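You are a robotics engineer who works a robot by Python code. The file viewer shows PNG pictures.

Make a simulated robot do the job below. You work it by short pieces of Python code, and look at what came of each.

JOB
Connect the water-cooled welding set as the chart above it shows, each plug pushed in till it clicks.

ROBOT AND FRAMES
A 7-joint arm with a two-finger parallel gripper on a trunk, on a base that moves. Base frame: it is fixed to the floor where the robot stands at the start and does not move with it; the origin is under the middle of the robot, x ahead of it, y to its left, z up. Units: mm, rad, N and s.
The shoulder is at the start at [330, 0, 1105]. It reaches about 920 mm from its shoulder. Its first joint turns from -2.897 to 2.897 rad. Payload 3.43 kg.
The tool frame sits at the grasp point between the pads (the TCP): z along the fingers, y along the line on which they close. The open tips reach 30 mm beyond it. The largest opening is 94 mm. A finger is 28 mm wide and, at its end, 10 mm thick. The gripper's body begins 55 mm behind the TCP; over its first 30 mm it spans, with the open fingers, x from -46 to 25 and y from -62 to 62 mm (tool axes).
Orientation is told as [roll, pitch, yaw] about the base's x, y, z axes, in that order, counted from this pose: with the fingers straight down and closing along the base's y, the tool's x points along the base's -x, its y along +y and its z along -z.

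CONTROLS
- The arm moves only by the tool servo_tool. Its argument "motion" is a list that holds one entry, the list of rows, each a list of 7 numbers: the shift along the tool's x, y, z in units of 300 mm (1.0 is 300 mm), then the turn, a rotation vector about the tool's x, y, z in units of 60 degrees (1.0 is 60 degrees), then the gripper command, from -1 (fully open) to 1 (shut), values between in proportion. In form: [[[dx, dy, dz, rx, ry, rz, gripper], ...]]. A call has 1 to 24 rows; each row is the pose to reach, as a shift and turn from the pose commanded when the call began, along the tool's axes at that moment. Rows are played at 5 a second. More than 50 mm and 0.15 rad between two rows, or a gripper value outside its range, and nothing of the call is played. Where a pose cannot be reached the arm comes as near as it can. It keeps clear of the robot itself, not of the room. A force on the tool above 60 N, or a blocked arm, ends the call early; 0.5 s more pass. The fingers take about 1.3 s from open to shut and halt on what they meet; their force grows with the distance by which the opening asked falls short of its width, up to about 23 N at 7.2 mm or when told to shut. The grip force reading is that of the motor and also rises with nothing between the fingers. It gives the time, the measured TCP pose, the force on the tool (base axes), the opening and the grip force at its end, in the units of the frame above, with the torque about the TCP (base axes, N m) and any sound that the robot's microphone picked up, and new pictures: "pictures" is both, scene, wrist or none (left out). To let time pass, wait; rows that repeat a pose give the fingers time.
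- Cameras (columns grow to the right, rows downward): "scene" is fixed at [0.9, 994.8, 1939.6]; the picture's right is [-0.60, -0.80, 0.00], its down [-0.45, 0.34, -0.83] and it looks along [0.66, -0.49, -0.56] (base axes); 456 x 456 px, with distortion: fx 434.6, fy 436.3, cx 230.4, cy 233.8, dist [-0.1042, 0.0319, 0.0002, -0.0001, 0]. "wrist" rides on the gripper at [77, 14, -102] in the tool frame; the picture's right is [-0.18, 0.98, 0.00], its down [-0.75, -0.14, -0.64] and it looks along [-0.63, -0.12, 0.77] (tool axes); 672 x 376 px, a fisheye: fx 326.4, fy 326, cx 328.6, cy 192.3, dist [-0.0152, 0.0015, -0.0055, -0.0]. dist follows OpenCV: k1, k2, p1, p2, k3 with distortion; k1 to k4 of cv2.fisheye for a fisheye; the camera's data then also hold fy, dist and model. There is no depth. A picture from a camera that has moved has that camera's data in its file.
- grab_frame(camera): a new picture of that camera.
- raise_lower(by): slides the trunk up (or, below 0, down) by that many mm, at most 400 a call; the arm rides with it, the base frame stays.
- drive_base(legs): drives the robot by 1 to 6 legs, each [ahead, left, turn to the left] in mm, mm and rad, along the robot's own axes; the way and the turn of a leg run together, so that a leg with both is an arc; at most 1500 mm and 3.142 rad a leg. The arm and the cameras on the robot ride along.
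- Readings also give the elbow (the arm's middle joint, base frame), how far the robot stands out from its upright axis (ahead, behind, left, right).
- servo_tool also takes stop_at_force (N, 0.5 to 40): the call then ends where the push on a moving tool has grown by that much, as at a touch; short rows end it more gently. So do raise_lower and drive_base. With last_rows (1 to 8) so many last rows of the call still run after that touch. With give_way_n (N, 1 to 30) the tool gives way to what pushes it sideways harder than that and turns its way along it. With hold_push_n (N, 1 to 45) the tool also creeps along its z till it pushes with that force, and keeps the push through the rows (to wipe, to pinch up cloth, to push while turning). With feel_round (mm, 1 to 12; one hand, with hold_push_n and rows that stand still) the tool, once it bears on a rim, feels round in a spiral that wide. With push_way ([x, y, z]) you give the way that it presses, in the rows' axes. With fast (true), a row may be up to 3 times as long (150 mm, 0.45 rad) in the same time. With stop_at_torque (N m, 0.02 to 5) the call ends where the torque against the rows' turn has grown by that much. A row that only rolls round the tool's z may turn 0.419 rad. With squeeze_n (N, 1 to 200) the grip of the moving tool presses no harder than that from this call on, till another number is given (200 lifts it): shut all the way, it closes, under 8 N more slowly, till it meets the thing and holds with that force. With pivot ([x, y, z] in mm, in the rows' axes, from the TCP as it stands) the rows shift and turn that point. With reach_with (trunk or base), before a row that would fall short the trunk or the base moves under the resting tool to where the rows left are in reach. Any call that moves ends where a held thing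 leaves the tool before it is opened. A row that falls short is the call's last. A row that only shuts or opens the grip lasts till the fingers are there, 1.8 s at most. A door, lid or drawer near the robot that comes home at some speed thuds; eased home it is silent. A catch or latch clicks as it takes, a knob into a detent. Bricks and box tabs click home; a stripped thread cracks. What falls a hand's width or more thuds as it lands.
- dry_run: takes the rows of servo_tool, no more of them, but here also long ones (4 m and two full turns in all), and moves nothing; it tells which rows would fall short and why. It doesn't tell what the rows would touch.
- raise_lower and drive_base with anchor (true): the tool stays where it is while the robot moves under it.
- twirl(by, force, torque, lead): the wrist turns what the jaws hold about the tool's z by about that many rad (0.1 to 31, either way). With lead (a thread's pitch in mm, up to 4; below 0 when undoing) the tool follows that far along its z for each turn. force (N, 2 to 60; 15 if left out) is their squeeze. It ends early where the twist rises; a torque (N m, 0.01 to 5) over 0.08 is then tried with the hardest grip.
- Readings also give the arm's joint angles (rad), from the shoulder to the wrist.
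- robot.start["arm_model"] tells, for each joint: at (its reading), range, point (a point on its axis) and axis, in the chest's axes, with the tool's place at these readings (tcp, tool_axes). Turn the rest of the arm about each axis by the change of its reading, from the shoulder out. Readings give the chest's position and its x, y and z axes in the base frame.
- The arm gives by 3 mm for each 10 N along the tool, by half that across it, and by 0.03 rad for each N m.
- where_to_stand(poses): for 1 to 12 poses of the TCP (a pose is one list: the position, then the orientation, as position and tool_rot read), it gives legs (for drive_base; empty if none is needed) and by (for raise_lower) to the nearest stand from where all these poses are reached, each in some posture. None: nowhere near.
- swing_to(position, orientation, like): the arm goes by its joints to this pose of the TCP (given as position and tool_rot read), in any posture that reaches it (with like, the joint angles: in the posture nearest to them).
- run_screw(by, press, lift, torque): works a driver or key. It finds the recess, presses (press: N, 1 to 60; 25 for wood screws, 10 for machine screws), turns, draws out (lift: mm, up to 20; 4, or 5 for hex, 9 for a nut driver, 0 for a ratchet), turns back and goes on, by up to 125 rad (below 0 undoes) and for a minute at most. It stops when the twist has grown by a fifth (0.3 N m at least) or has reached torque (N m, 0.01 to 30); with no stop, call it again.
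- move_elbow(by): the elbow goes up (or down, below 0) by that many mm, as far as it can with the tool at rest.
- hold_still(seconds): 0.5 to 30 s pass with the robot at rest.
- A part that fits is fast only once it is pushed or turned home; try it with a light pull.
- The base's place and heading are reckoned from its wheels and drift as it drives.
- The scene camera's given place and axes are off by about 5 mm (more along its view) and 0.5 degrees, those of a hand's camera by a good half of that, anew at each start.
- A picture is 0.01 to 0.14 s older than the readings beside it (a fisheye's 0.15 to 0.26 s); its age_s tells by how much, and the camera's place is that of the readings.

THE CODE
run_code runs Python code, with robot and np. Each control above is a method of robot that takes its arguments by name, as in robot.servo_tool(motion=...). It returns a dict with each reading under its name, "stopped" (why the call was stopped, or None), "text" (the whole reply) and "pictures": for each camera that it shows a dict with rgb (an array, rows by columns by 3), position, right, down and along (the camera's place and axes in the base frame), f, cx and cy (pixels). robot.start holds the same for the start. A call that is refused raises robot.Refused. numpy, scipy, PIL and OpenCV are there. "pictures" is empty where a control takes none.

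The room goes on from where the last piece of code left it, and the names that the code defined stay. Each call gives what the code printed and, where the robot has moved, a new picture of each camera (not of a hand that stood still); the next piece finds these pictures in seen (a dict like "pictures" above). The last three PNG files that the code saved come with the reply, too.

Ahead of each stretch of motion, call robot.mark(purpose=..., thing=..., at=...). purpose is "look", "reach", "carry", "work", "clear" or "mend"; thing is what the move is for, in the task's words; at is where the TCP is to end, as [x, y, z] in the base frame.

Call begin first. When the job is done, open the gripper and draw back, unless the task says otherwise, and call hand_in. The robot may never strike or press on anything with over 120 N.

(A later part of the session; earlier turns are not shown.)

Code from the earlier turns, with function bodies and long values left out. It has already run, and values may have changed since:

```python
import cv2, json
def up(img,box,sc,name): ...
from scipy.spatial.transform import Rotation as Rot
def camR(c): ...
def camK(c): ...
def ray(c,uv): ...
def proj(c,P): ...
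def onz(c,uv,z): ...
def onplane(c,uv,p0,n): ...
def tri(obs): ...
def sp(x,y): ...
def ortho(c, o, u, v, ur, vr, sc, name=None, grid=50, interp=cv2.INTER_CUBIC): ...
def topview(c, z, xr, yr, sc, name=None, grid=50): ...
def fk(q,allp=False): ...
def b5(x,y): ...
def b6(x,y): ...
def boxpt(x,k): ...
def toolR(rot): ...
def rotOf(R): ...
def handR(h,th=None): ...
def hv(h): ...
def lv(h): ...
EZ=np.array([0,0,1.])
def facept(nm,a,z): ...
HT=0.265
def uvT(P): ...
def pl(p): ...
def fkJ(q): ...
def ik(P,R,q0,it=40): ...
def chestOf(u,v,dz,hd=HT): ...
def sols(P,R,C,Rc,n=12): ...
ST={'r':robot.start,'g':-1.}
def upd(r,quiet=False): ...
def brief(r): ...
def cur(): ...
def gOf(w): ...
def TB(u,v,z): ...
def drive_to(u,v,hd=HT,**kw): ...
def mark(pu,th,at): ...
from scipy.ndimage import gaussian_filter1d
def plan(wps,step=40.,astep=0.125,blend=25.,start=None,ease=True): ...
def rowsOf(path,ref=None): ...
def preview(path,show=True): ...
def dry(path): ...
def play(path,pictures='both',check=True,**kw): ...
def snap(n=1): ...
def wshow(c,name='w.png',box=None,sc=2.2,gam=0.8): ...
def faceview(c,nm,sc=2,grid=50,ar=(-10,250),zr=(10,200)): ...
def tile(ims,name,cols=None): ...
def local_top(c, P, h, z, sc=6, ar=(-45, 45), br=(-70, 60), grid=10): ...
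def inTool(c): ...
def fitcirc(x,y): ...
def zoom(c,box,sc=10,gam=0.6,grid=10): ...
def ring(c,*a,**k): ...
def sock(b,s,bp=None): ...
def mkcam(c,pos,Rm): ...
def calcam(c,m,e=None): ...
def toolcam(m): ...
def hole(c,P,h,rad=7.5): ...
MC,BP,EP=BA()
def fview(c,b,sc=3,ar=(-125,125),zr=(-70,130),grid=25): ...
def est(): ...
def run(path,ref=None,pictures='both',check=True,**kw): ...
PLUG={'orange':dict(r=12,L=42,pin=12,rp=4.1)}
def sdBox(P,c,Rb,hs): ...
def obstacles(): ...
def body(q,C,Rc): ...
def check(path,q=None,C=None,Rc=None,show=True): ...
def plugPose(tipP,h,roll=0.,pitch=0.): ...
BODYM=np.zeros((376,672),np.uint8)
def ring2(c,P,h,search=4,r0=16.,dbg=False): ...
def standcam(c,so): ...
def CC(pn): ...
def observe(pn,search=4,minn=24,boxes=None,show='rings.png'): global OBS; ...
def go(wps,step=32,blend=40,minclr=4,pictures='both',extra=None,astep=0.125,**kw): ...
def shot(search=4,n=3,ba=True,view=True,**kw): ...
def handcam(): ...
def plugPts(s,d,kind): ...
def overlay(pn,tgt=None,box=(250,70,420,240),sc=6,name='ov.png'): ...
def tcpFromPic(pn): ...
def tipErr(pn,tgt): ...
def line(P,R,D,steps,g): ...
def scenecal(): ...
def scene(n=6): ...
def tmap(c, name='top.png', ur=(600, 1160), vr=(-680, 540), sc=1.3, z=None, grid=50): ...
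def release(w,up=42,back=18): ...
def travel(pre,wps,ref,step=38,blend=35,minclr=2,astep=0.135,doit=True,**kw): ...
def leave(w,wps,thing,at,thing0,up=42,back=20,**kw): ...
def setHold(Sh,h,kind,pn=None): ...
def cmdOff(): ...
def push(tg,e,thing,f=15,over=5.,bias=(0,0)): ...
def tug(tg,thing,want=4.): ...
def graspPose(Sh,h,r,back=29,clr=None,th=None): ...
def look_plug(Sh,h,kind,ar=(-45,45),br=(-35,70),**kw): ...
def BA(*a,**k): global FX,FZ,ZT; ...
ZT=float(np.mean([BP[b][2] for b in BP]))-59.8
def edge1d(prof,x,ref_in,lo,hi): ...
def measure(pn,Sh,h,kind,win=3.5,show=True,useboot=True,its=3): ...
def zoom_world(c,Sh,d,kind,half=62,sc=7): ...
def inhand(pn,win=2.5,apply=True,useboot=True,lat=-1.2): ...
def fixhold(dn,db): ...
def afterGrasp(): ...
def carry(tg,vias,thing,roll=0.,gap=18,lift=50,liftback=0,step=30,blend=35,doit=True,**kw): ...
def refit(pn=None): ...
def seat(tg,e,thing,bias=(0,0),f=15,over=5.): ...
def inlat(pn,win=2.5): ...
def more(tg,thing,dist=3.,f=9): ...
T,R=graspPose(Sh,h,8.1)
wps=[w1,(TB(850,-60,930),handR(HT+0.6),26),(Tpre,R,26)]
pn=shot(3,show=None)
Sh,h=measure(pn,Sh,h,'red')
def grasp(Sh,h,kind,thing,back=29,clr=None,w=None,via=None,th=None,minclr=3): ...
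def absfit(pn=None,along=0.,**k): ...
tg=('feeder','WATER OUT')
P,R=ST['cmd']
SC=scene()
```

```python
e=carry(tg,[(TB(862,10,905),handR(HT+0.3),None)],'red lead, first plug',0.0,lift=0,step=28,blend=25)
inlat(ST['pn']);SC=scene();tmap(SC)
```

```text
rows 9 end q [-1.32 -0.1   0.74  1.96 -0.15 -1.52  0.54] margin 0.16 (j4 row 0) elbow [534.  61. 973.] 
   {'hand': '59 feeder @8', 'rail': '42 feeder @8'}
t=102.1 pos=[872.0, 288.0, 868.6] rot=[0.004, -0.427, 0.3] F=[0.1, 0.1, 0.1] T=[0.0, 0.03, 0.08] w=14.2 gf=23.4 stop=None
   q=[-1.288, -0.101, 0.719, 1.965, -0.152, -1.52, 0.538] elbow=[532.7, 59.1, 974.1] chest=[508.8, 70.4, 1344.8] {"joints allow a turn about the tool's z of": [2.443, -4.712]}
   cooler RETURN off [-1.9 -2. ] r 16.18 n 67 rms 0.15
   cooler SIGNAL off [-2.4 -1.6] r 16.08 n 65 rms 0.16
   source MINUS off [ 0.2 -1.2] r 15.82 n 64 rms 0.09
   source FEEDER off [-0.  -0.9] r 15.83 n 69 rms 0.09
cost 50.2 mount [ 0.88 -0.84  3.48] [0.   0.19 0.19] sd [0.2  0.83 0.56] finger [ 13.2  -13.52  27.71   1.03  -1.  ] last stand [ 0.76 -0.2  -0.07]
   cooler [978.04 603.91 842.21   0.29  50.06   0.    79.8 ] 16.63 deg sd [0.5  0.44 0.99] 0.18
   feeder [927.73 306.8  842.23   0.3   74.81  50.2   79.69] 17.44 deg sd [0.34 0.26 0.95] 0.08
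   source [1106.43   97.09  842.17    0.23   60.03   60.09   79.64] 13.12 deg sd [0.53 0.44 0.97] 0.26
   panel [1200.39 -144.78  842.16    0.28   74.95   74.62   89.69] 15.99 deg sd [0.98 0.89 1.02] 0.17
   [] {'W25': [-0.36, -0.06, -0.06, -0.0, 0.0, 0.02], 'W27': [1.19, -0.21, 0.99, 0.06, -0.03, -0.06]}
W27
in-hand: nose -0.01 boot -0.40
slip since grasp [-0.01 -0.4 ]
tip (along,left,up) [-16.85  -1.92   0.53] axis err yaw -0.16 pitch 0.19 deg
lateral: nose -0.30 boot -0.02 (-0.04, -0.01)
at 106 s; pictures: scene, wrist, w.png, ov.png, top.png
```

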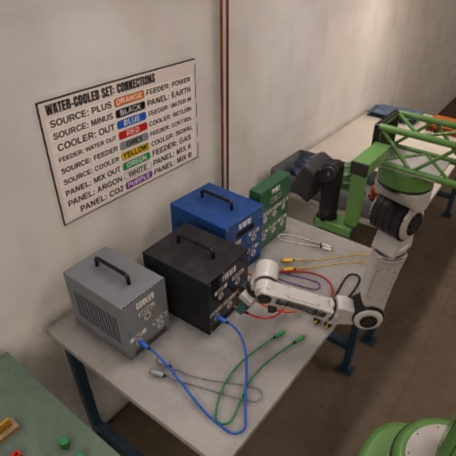

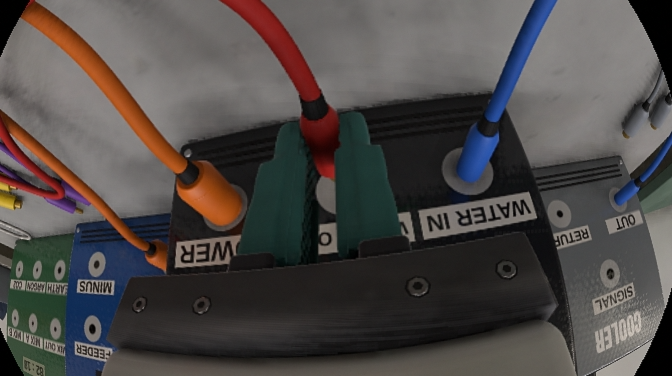

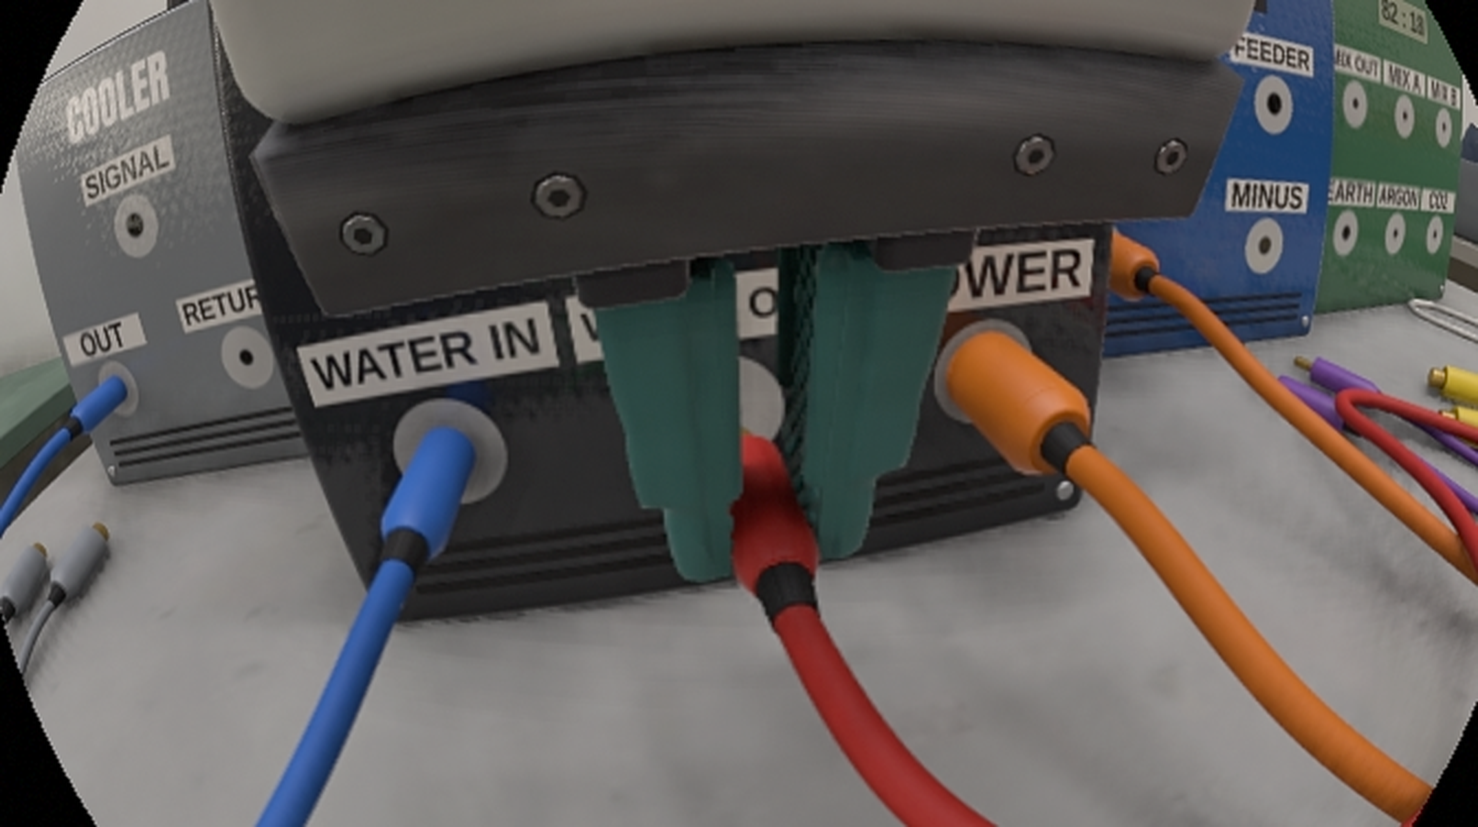

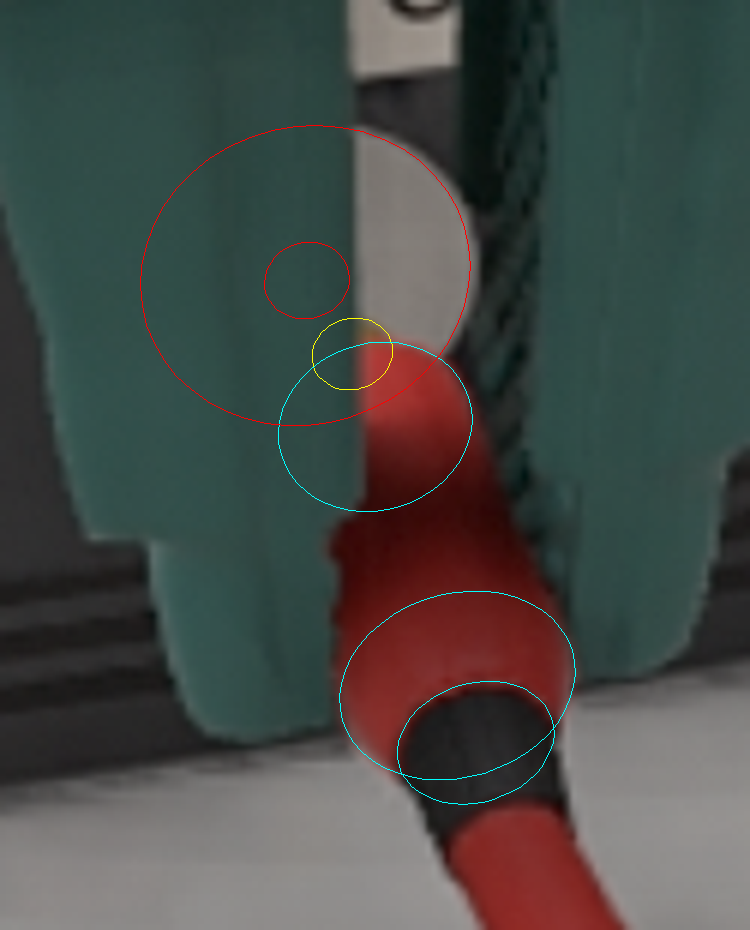

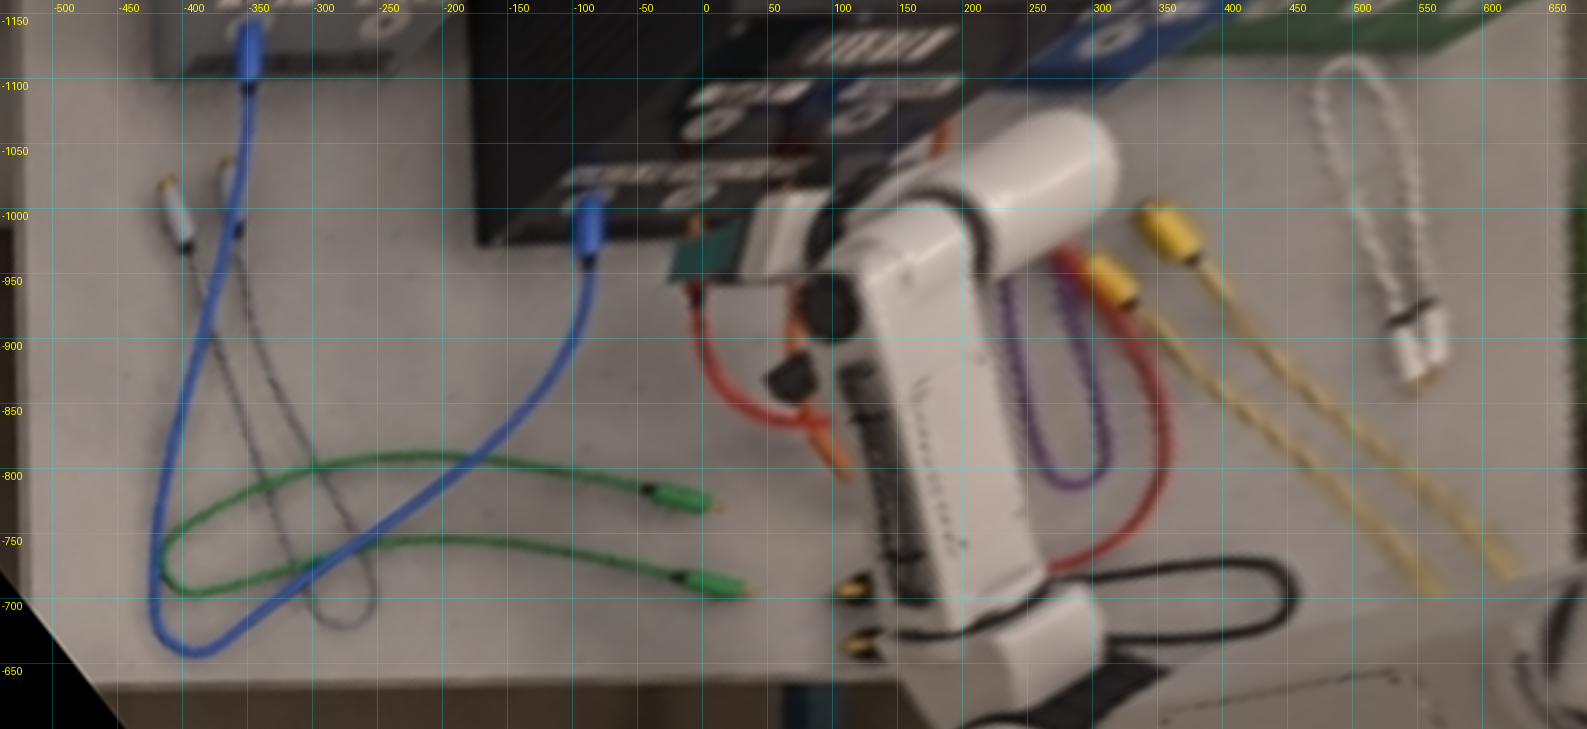

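```python
def arcfit(pn,tg):
    c=CC(pn);P=sock(*tg);h=BP[tg[0]][3];an=np.radians(np.arange(0,360,2.));cs,sn=np.cos(an),np.sin(an);x0=y0=0;img=c['rgb'].astype(np.float32)
    for it in range(2):
        rr=np.arange(13.6,18.3,0.1);X=P-lv(h)*(x0+rr[None]*cs[:,None])[...,None]+EZ*(y0+rr[None]*sn[:,None])[...,None]
        uv=proj(c,X.reshape(-1,3)).reshape(X.shape[:-1]+(2,)).astype(np.float32);I=np.clip(cv2.remap(img,uv[...,0],uv[...,1],cv2.INTER_CUBIC),1,255)
        bad=cv2.remap(BODYM,uv[...,0],uv[...,1],cv2.INTER_NEAREST,borderValue=1).max(1)
        ins=I[:,:6].mean(1);out=I[:,-6:].mean(1);g=I[...,0]**1.5/16
        grey=((ins.max(1)-ins.min(1))<0.2*ins.max(1))&(ins[:,0]>0.93*ins[:,1])&(I[:,:8,0].std(1)<4)
        teal=(out[:,1]>1.22*out[:,0])&(out[:,2]>0.8*out[:,1])&(out[:,2]<1.12*out[:,1])
        ok=grey&~teal&(bad==0)&(ins[:,0]-out[:,0]>10)
        if ok.sum()<10: print('arc: too little');return np.zeros(2)
        gr=np.clip(-np.gradient(gaussian_filter1d(g,3,axis=1,mode='nearest'),axis=1),0,None)**3+1e-12;re=(gr*rr).sum(1)/gr.sum(1)-15.92;k=ok.copy()
        for j in range(3):
            M=np.r_[np.c_[cs,sn][k],np.eye(2)*0.5];co=np.linalg.lstsq(M,np.r_[re[k],-0.5*x0,-0.5*y0],rcond=None)[0];e=re-np.c_[cs,sn]@co;k=ok&(np.abs(e)<max(0.15,3*np.median(np.abs(e[ok]))))
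        x0+=co[0];y0+=co[1]
    print('arc: ring seen right %.2f up %.2f (n %d, %d..%d deg, rms %.2f)'%(x0,y0,k.sum(),*np.percentile((np.degrees(an[k])+180)%360-180,[0,100]),np.sqrt(np.mean(e[k]**2))));return np.array([x0,y0])
def refit(pn=None,arc=True,lat=True,**k):
    pn=pn or ST['pn'];a=inhand(pn,**k)-ST['ih0'];fixhold(*a);e=tipErr(pn,tg)
    if arc: o=arcfit(pn,tg);e=e+[0,o[0],-o[1]]
    print('-> e',e);return e
def seat(tg,e,thing,bias=(0,0),f=18,over=6.5):
    r,dp=push(tg,e,'%s into %s: %s'%(thing,tg[0].upper(),tg[1]),f,over,bias)
    pin=PLUG[ST['hold']['kind']]['pin']
    if not r.get('heard') and dp>pin-3 and not r['stopped']: r=more(tg,thing,2.5)
    if r.get('heard') and 'snap' in str(r['heard']) : return tug(tg,thing)
    print('NO SNAP');pn=shot(3,minn=18,show=None);inhand(pn);overlay(pn,tg,(270,80,395,235),6);tipErr(pn,tg)
e=refit()
seat(tg,e,'red plug',bias=(-0.1,0))
SC=scene();tmap(SC)
```

```text
in-hand: nose -0.01 boot -0.40
tip (along,left,up) [-16.85  -1.92   0.63] axis err yaw -0.16 pitch 0.72 deg
arc: ring seen right 0.52 up 0.08 (n 28, -38..64 deg, rms 0.07)
-> e [-16.85  -1.4    0.56]
t=108.7 pos=[901.9, 298.6, 866.9] rot=[0.0, -0.412, 0.302] F=[-12.3, -4.8, -1.2] T=[-0.14, 0.25, 0.02] w=14.1 gf=22.9 stop=None
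   q=[-1.222, 0.052, 0.78, 1.857, -0.195, -1.511, 0.379] elbow=[537.9, 116.1, 973.6] chest=[508.4, 70.3, 1344.8] {"joints allow a turn about the tool's z of": [4.189, -3.316], 'heard': 'snap'}
depth 15.7 of 12.2; force along -13.2 left -0.9 up -1.2; heard snap
t=109.4 pos=[901.5, 298.5, 866.4] rot=[0.003, -0.427, 0.301] F=[4.0, -0.3, -2.0] T=[-0.04, -0.02, 0.04] w=14.1 gf=23.0 stop=None
   q=[-1.23, 0.033, 0.773, 1.866, -0.194, -1.496, 0.401] elbow=[540.6, 108.1, 976.7] chest=[509.4, 70.7, 1343.2] {"joints allow a turn about the tool's z of": [2.618, -3.316]}
pull: force along socket 3.7 N, moved -0.4 of 6.0 None
at 109 s; pictures: scene, wrist, top.png
```

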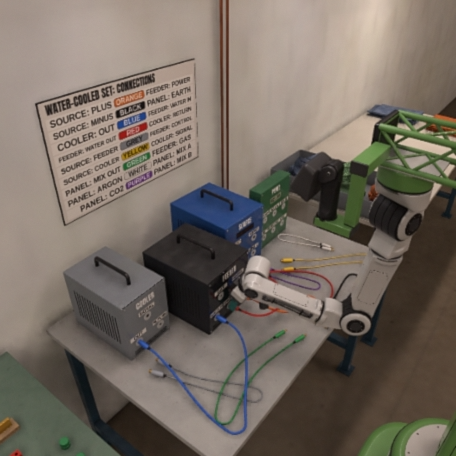

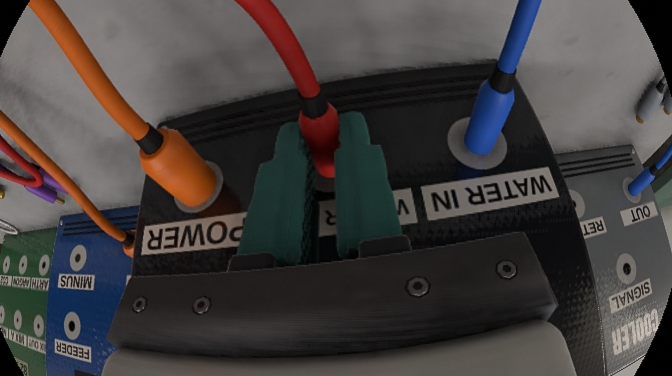

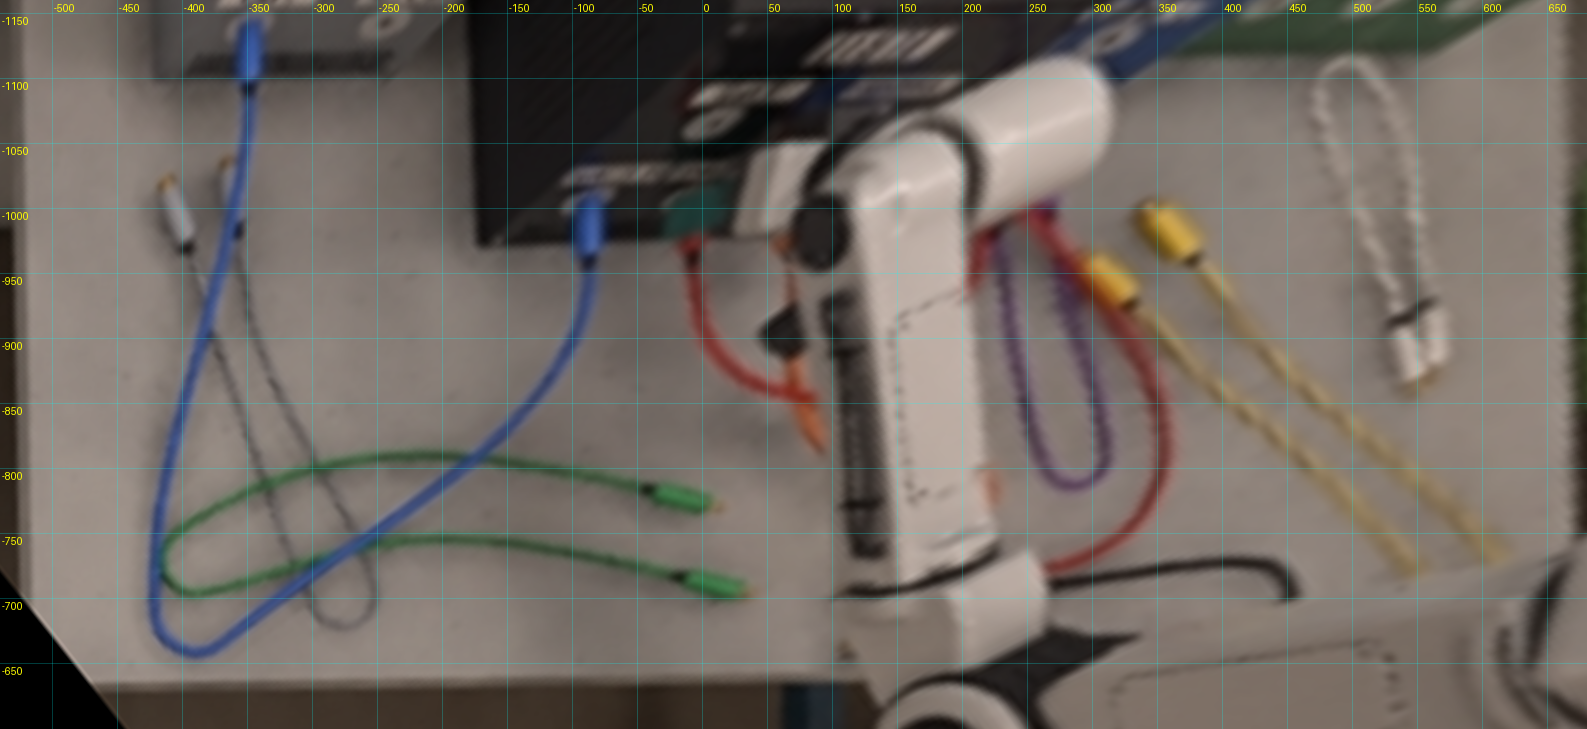

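```python
h=HT+np.radians(90);Sh=TB(721,-190,ZT+8.1);T,R=graspPose(Sh,h,8.1);Tpre=T+EZ*62-hv(h)*8
wps=[(TB(830,-60,950),handR(HT+0.6),26),(TB(760,-170,925),handR(HT+1.25),24),(Tpre,R,24)]
r=leave(28,wps,'red lead, second plug',T,'red plug in FEEDER: WATER OUT',up=50)
pn=shot(3,show=None)
tmap(CC(pn),'top2.png',(630,820),(-300,-60),5,grid=20)
SC=scene();tmap(SC)
```

```text
rows 15 end q [-1.03 -1.    0.95  2.27  1.12 -1.41 -1.24] margin 0.07 (j4 row 8) elbow [ 460. -228. 1125.] 
   {'hand': '29 feeder @0', 'rail': '13 feeder @0'}
t=111.0 pos=[876.0, 286.3, 912.7] rot=[0.003, -0.428, 0.333] F=[0.9, 0.7, 0.2] T=[0.02, -0.02, 0.0] w=28.3 gf=0.1 stop=None
   q=[-1.243, -0.026, 0.737, 2.061, -0.164, -1.649, 0.405] elbow=[535.4, 84.4, 972.5] chest=[508.9, 70.8, 1343.3] {"joints allow a turn about the tool's z of": [2.618, -3.316]}
t=113.9 pos=[754.3, -28.9, 873.7] rot=[-0.005, -0.387, 1.833] F=[0.8, 1.2, -0.6] T=[0.0, 0.02, 0.0] w=24.8 gf=0.0 stop=None
   q=[-0.955, -0.901, 0.97, 2.26, 1.077, -1.513, -1.295] elbow=[445.4, -200.9, 1098.9] chest=[509.6, 69.9, 1345.1] {"joints allow a turn about the tool's z of": [4.538, -1.745]}
   source COOLER off [ 2.  -0.4] r 15.85 n 70 rms 0.09
cost 52.0 mount [ 0.86 -0.69  3.57] [0.01 0.2  0.18] sd [0.2  0.83 0.56] finger [ 13.07 -13.65  27.64   1.01  -0.99] last stand [ 0.67 -0.22 -0.07]
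   cooler [978.07 603.98 842.24   0.29  50.06   0.    79.8 ] 16.66 deg sd [0.5  0.44 0.99] 0.18
   feeder [927.87 306.84 842.28   0.3   74.82  50.2   79.7 ] 17.47 deg sd [0.33 0.26 0.95] 0.08
   source [1106.77   97.07  842.18    0.23   60.04   60.04   79.66] 13.14 deg sd [0.49 0.44 0.97] 0.26
   panel [1200.79 -144.82  842.2     0.28   74.97   74.66   89.71] 16.01 deg sd [0.95 0.89 1.02] 0.17
   [] {'W27': [1.18, -0.24, 0.97, 0.07, -0.02, -0.06], 'W28': [-0.46, 0.54, 0.26, 0.01, -0.01, 0.05]}
W28
at 114 s; pictures: scene, wrist, w.png, top2.png, top.png
```

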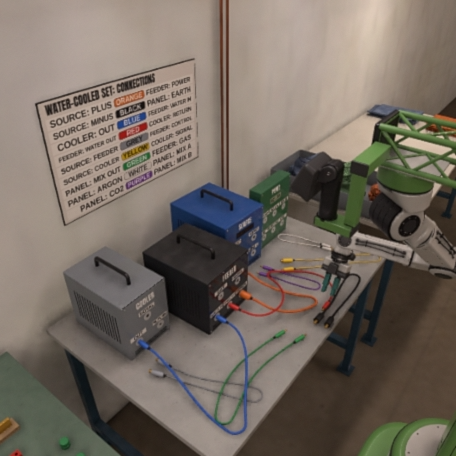

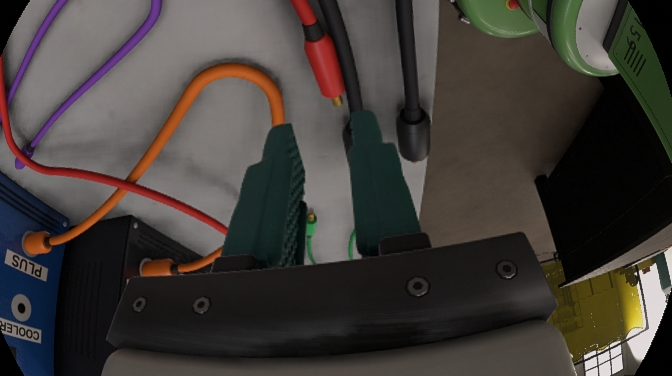

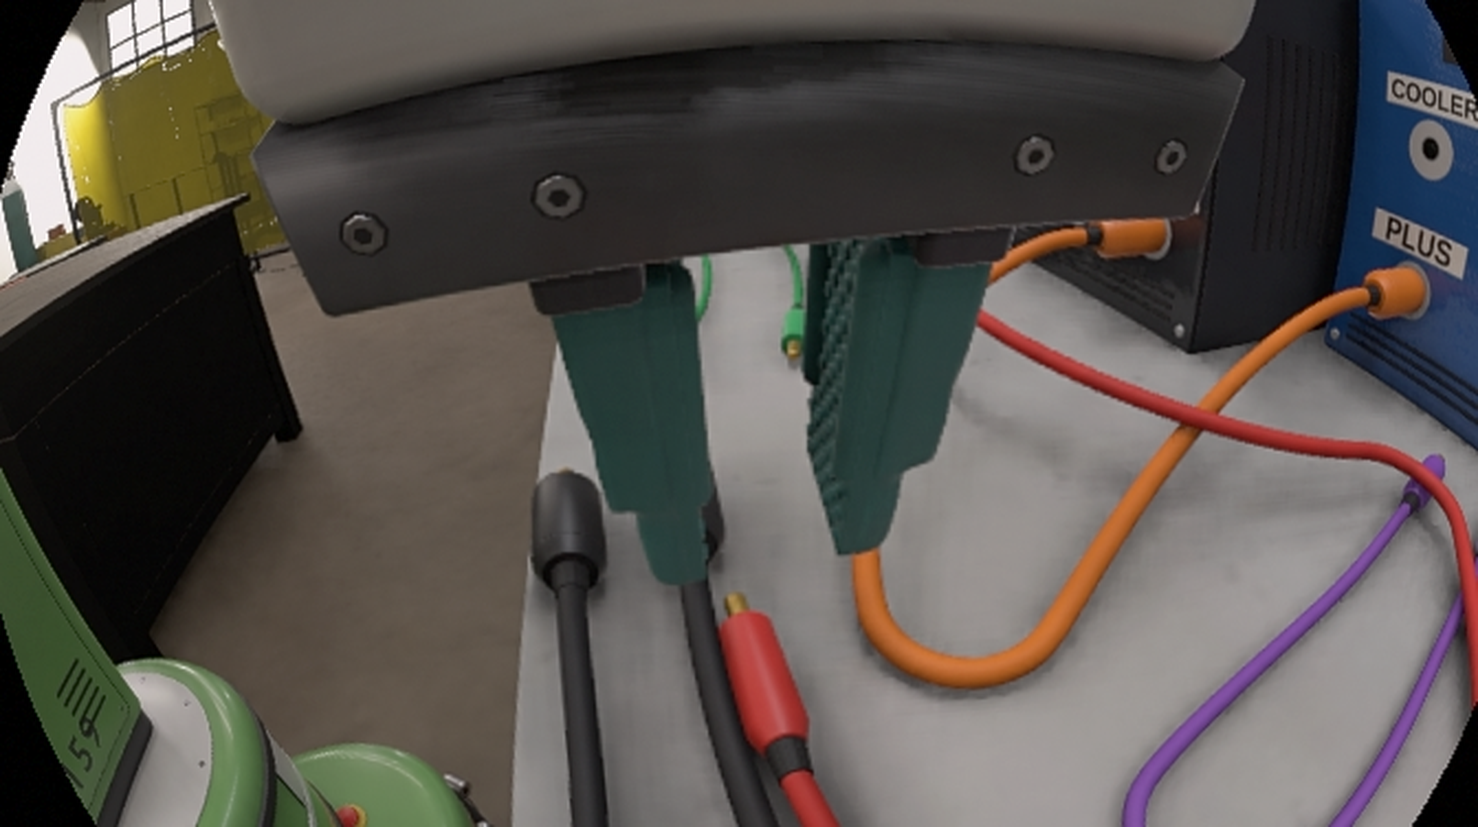

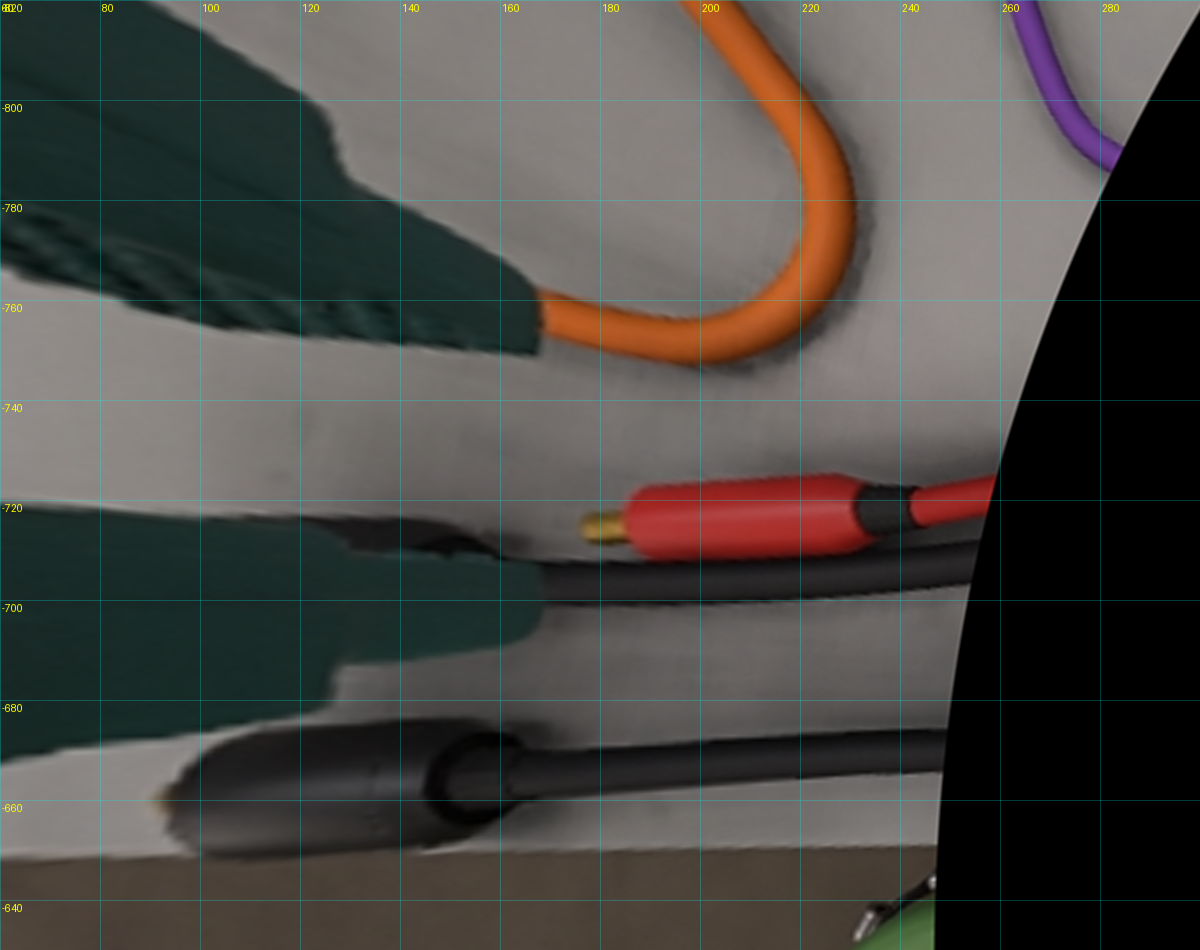

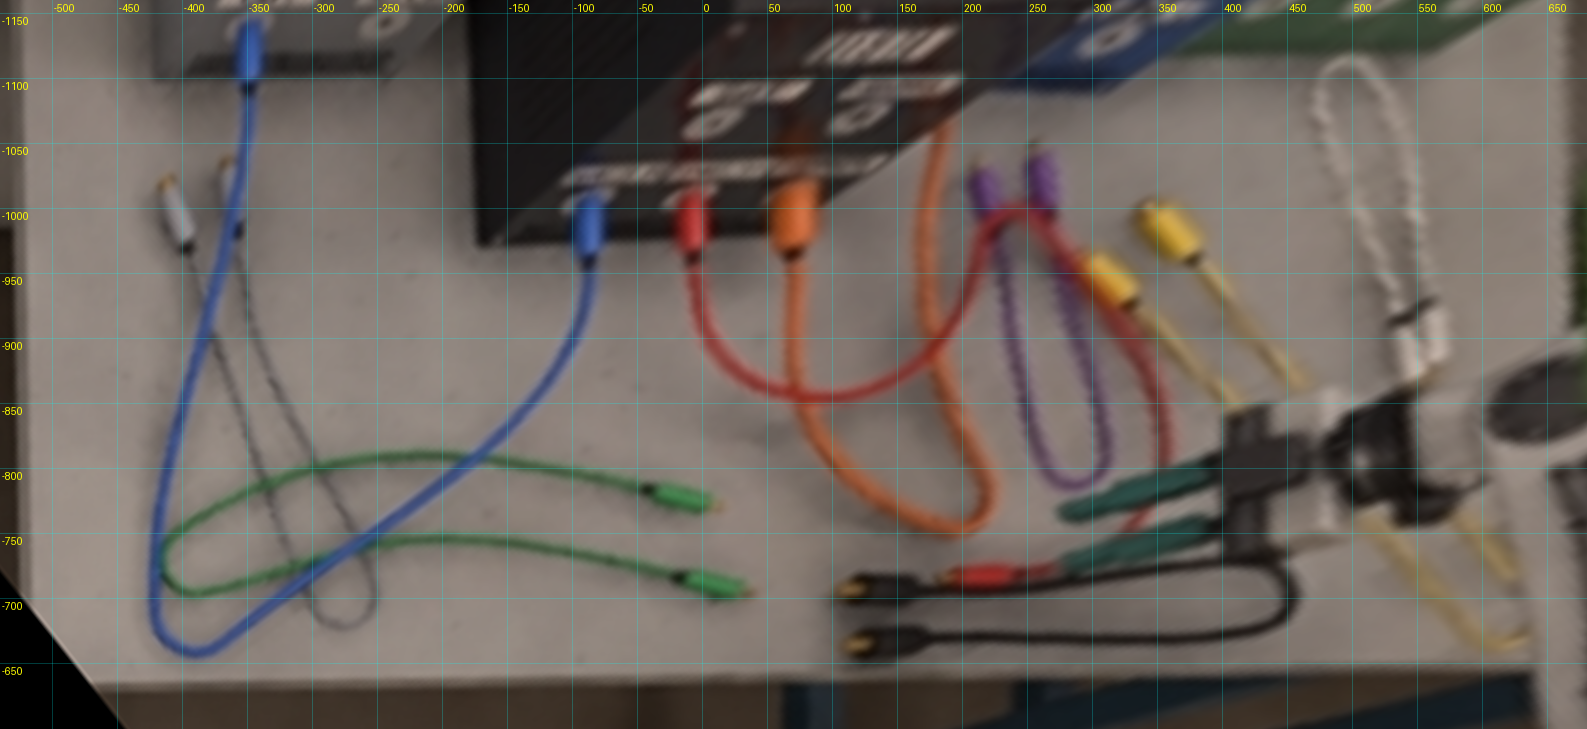

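```python
hc=HT+np.radians(105);Pc=TB(731,-300,ZT+5);T,R=graspPose(Pc,hc,3.6,back=2)
mark('reach','red lead, hose behind the second plug',T)
go([(T+EZ*52-hv(hc)*18,R,18)],step=30)
pn=shot(3,show=None,ba=False)
tmap(CC(pn),'top2.png',(670,840),(-390,-170),5.5,z=ZT+4,grid=10)
print(uvT(CC(pn)['position']),CC(pn)['position'][2]-ZT)
tmap(SC,'top.png',(670,840),(-390,-170),5.5,z=ZT+4,grid=10)
```

```text
rows 5 end q [-1.15 -0.99  1.17  1.99  1.26 -1.54 -1.69] margin 0.16 (j2 row 4) elbow [ 500. -234. 1129.] 
   {}
t=115.6 pos=[794.1, -116.8, 866.2] rot=[0.0, -0.382, 2.097] F=[0.2, 0.2, -0.1] T=[-0.01, -0.01, 0.04] w=18.6 gf=0.1 stop=None
   q=[-1.133, -0.937, 1.204, 1.984, 1.23, -1.599, -1.716] elbow=[496.2, -218.8, 1115.5] chest=[509.6, 69.8, 1344.7] {"joints allow a turn about the tool's z of": [4.887, -1.222]}
W29
[ 749.84 -427.32] 148.2351676728956
at 116 s; pictures: scene, wrist, w.png, top2.png, top.png
```

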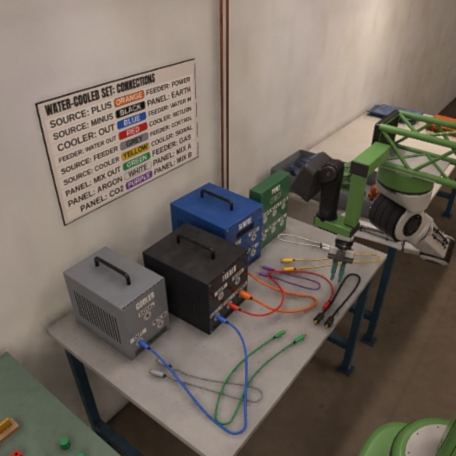

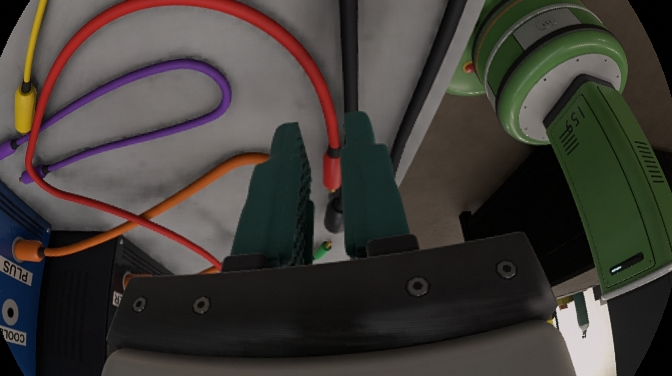

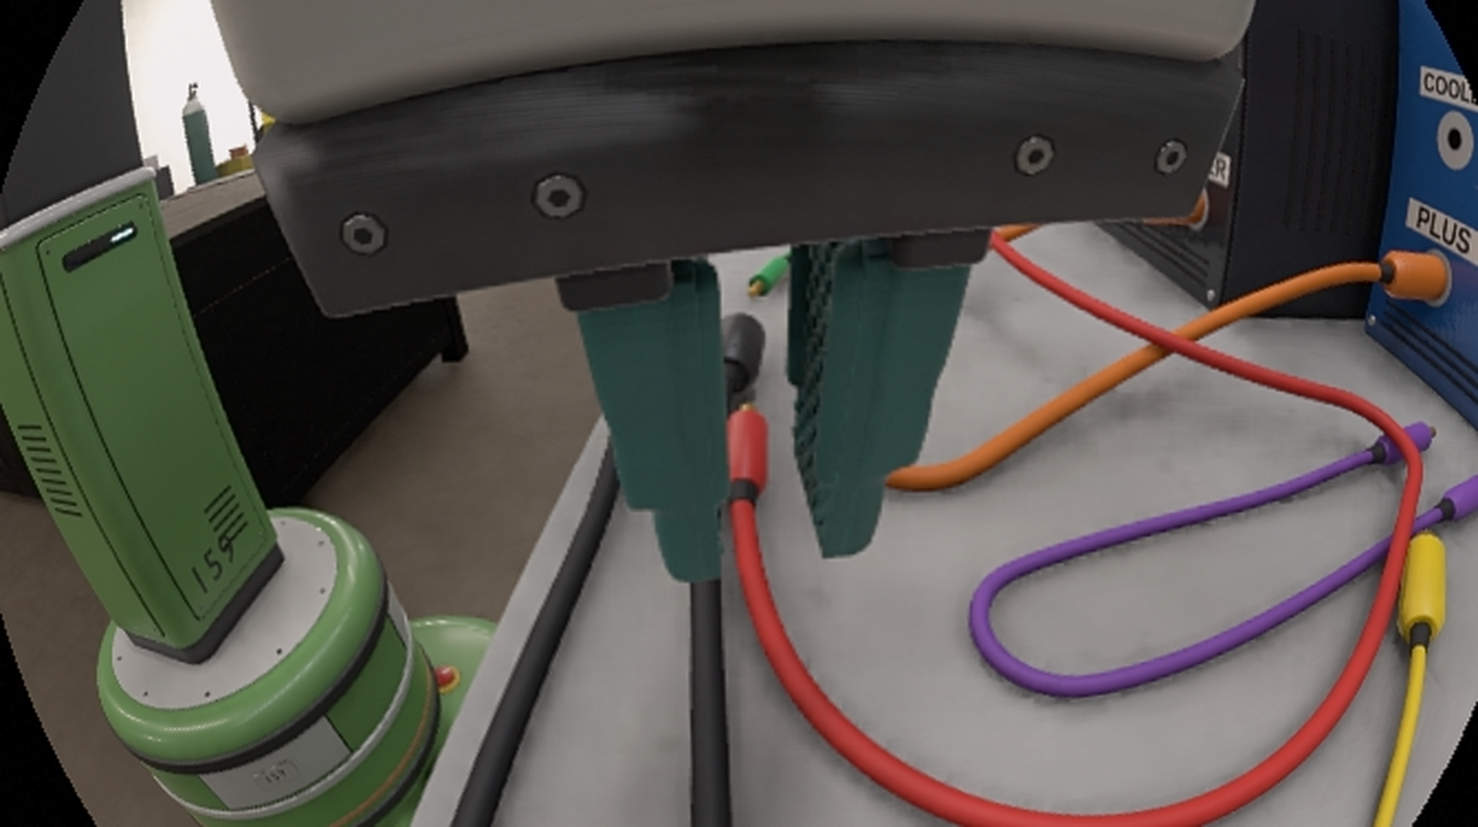

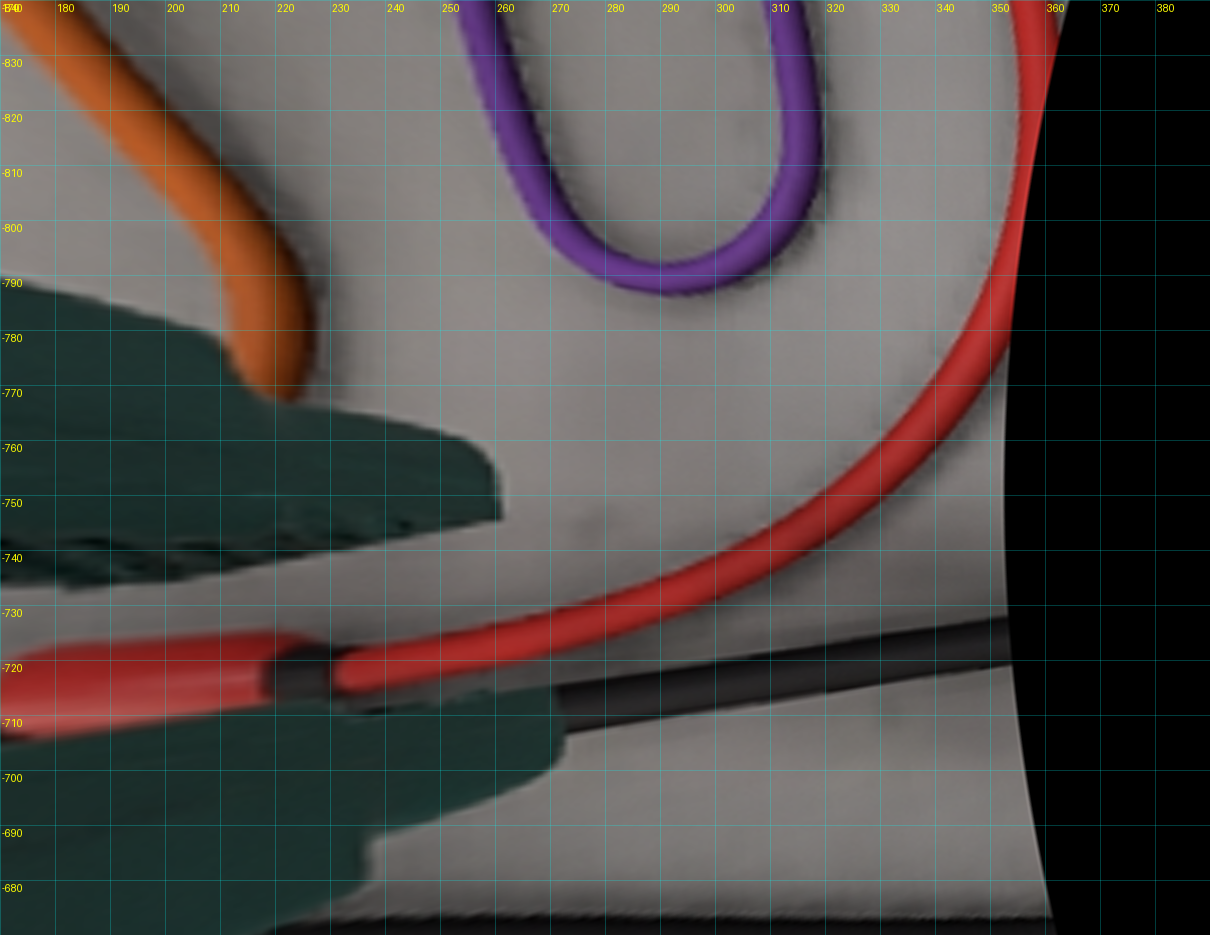

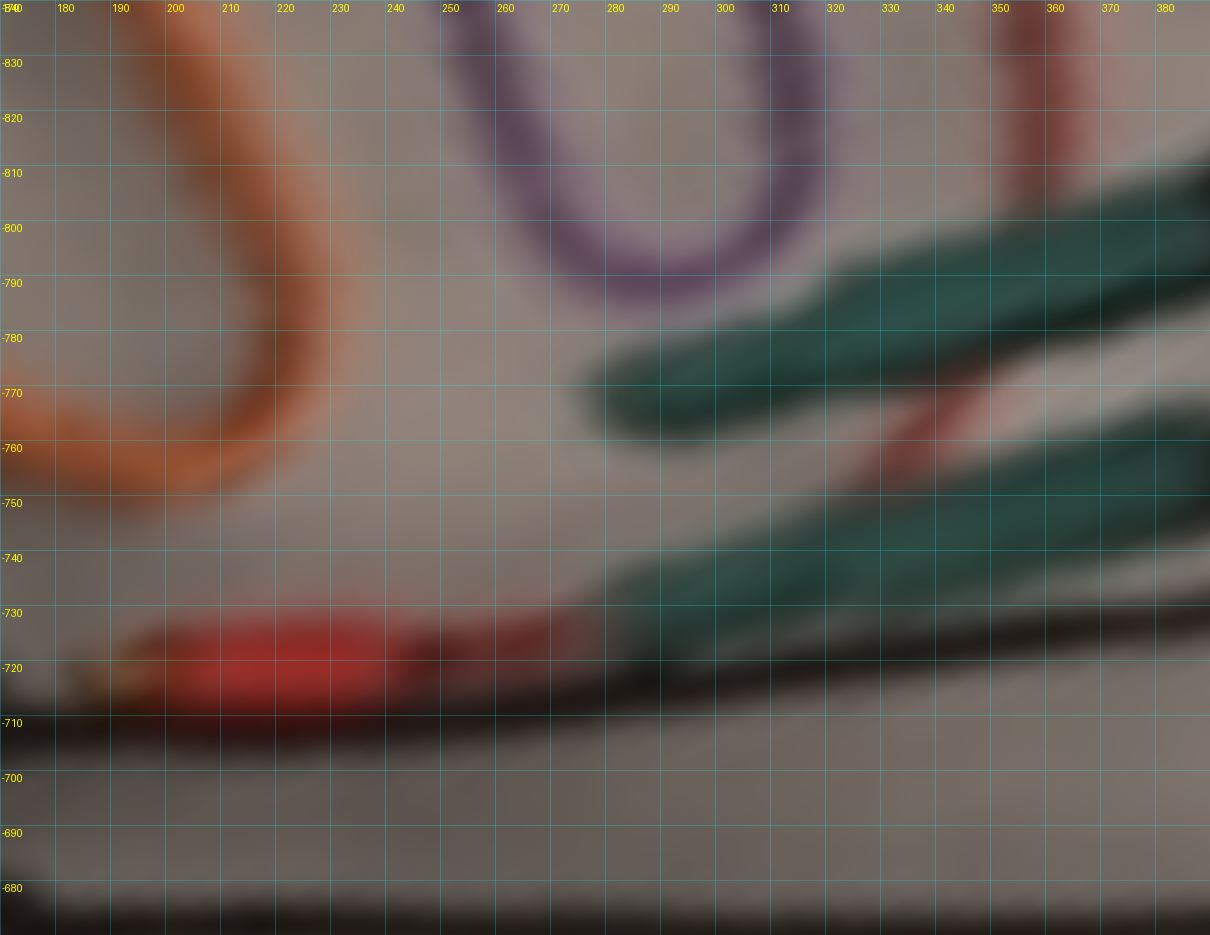

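```python
hc=HT+np.radians(124);Pc=TB(747.5,-320,0);off=cmdOff();T,R=graspPose(Pc,hc,3.6,back=2,clr=0.8);print(off)
mark('reach','red lead, hose behind the second plug',T);T=T-off;g=gOf(3)
go([(T+EZ*20,R,16),(T,R,16)],step=22,blend=10,extra=lambda l:[(l[0],l[1],g)],pictures=None,minclr=0)
T2=T+TB(30,-48,0)
mark('carry','red lead, clear of the black cable',T2)
R2=Rot.from_euler('z',-0.1).as_matrix()@R
go([(T+TB(8,-8,7),R,None),(T2+EZ*7-TB(4,-8,0),R2,None),(T2+EZ*1.5,R2,None)],step=16,blend=8,minclr=0)
pn=shot(3,show=None,ba=False)
tmap(CC(pn),'top2.png',(670,840),(-390,-170),5.5,z=ZT+8,grid=10)
SC=scene();tmap(SC,'top.png',(670,840),(-390,-170),5.5,z=ZT+8,grid=10)
```

```text
[ 0.85 -0.72  0.87]
rows 6 end q [-1.29 -0.93  1.14  1.8   1.19 -1.55 -2.02] margin 0.20 (j2 row 2) elbow [ 542. -219. 1111.] 
   {}
t=117.5 pos=[805.7, -114.1, 812.7] rot=[0.0, -0.383, 2.43] F=[-1.5, -0.1, 1.5] T=[-0.04, 0.01, -0.04] w=6.9 gf=19.9 stop=None
   q=[-1.29, -0.934, 1.14, 1.806, 1.187, -1.546, -2.023] elbow=[542.8, -218.5, 1109.2] chest=[509.6, 69.8, 1344.7] {"joints allow a turn about the tool's z of": [5.236, -1.047]}
rows 5 end q [-1.4  -0.94  1.27  1.61  1.26 -1.53 -2.06] margin 0.21 (j2 row 3) elbow [ 575. -219. 1118.] 
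   {}
t=119.0 pos=[847.4, -152.3, 814.4] rot=[0.0, -0.379, 2.329] F=[0.0, -0.1, -0.3] T=[-0.02, 0.05, 0.02] w=6.9 gf=20.1 stop=None
   q=[-1.395, -0.946, 1.272, 1.623, 1.258, -1.532, -2.054] elbow=[574.9, -218.5, 1119.1] chest=[509.6, 69.8, 1344.7] {"joints allow a turn about the tool's z of": [5.411, -0.873]}
W30
at 119 s; pictures: scene, wrist, w.png, top2.png, top.png
```

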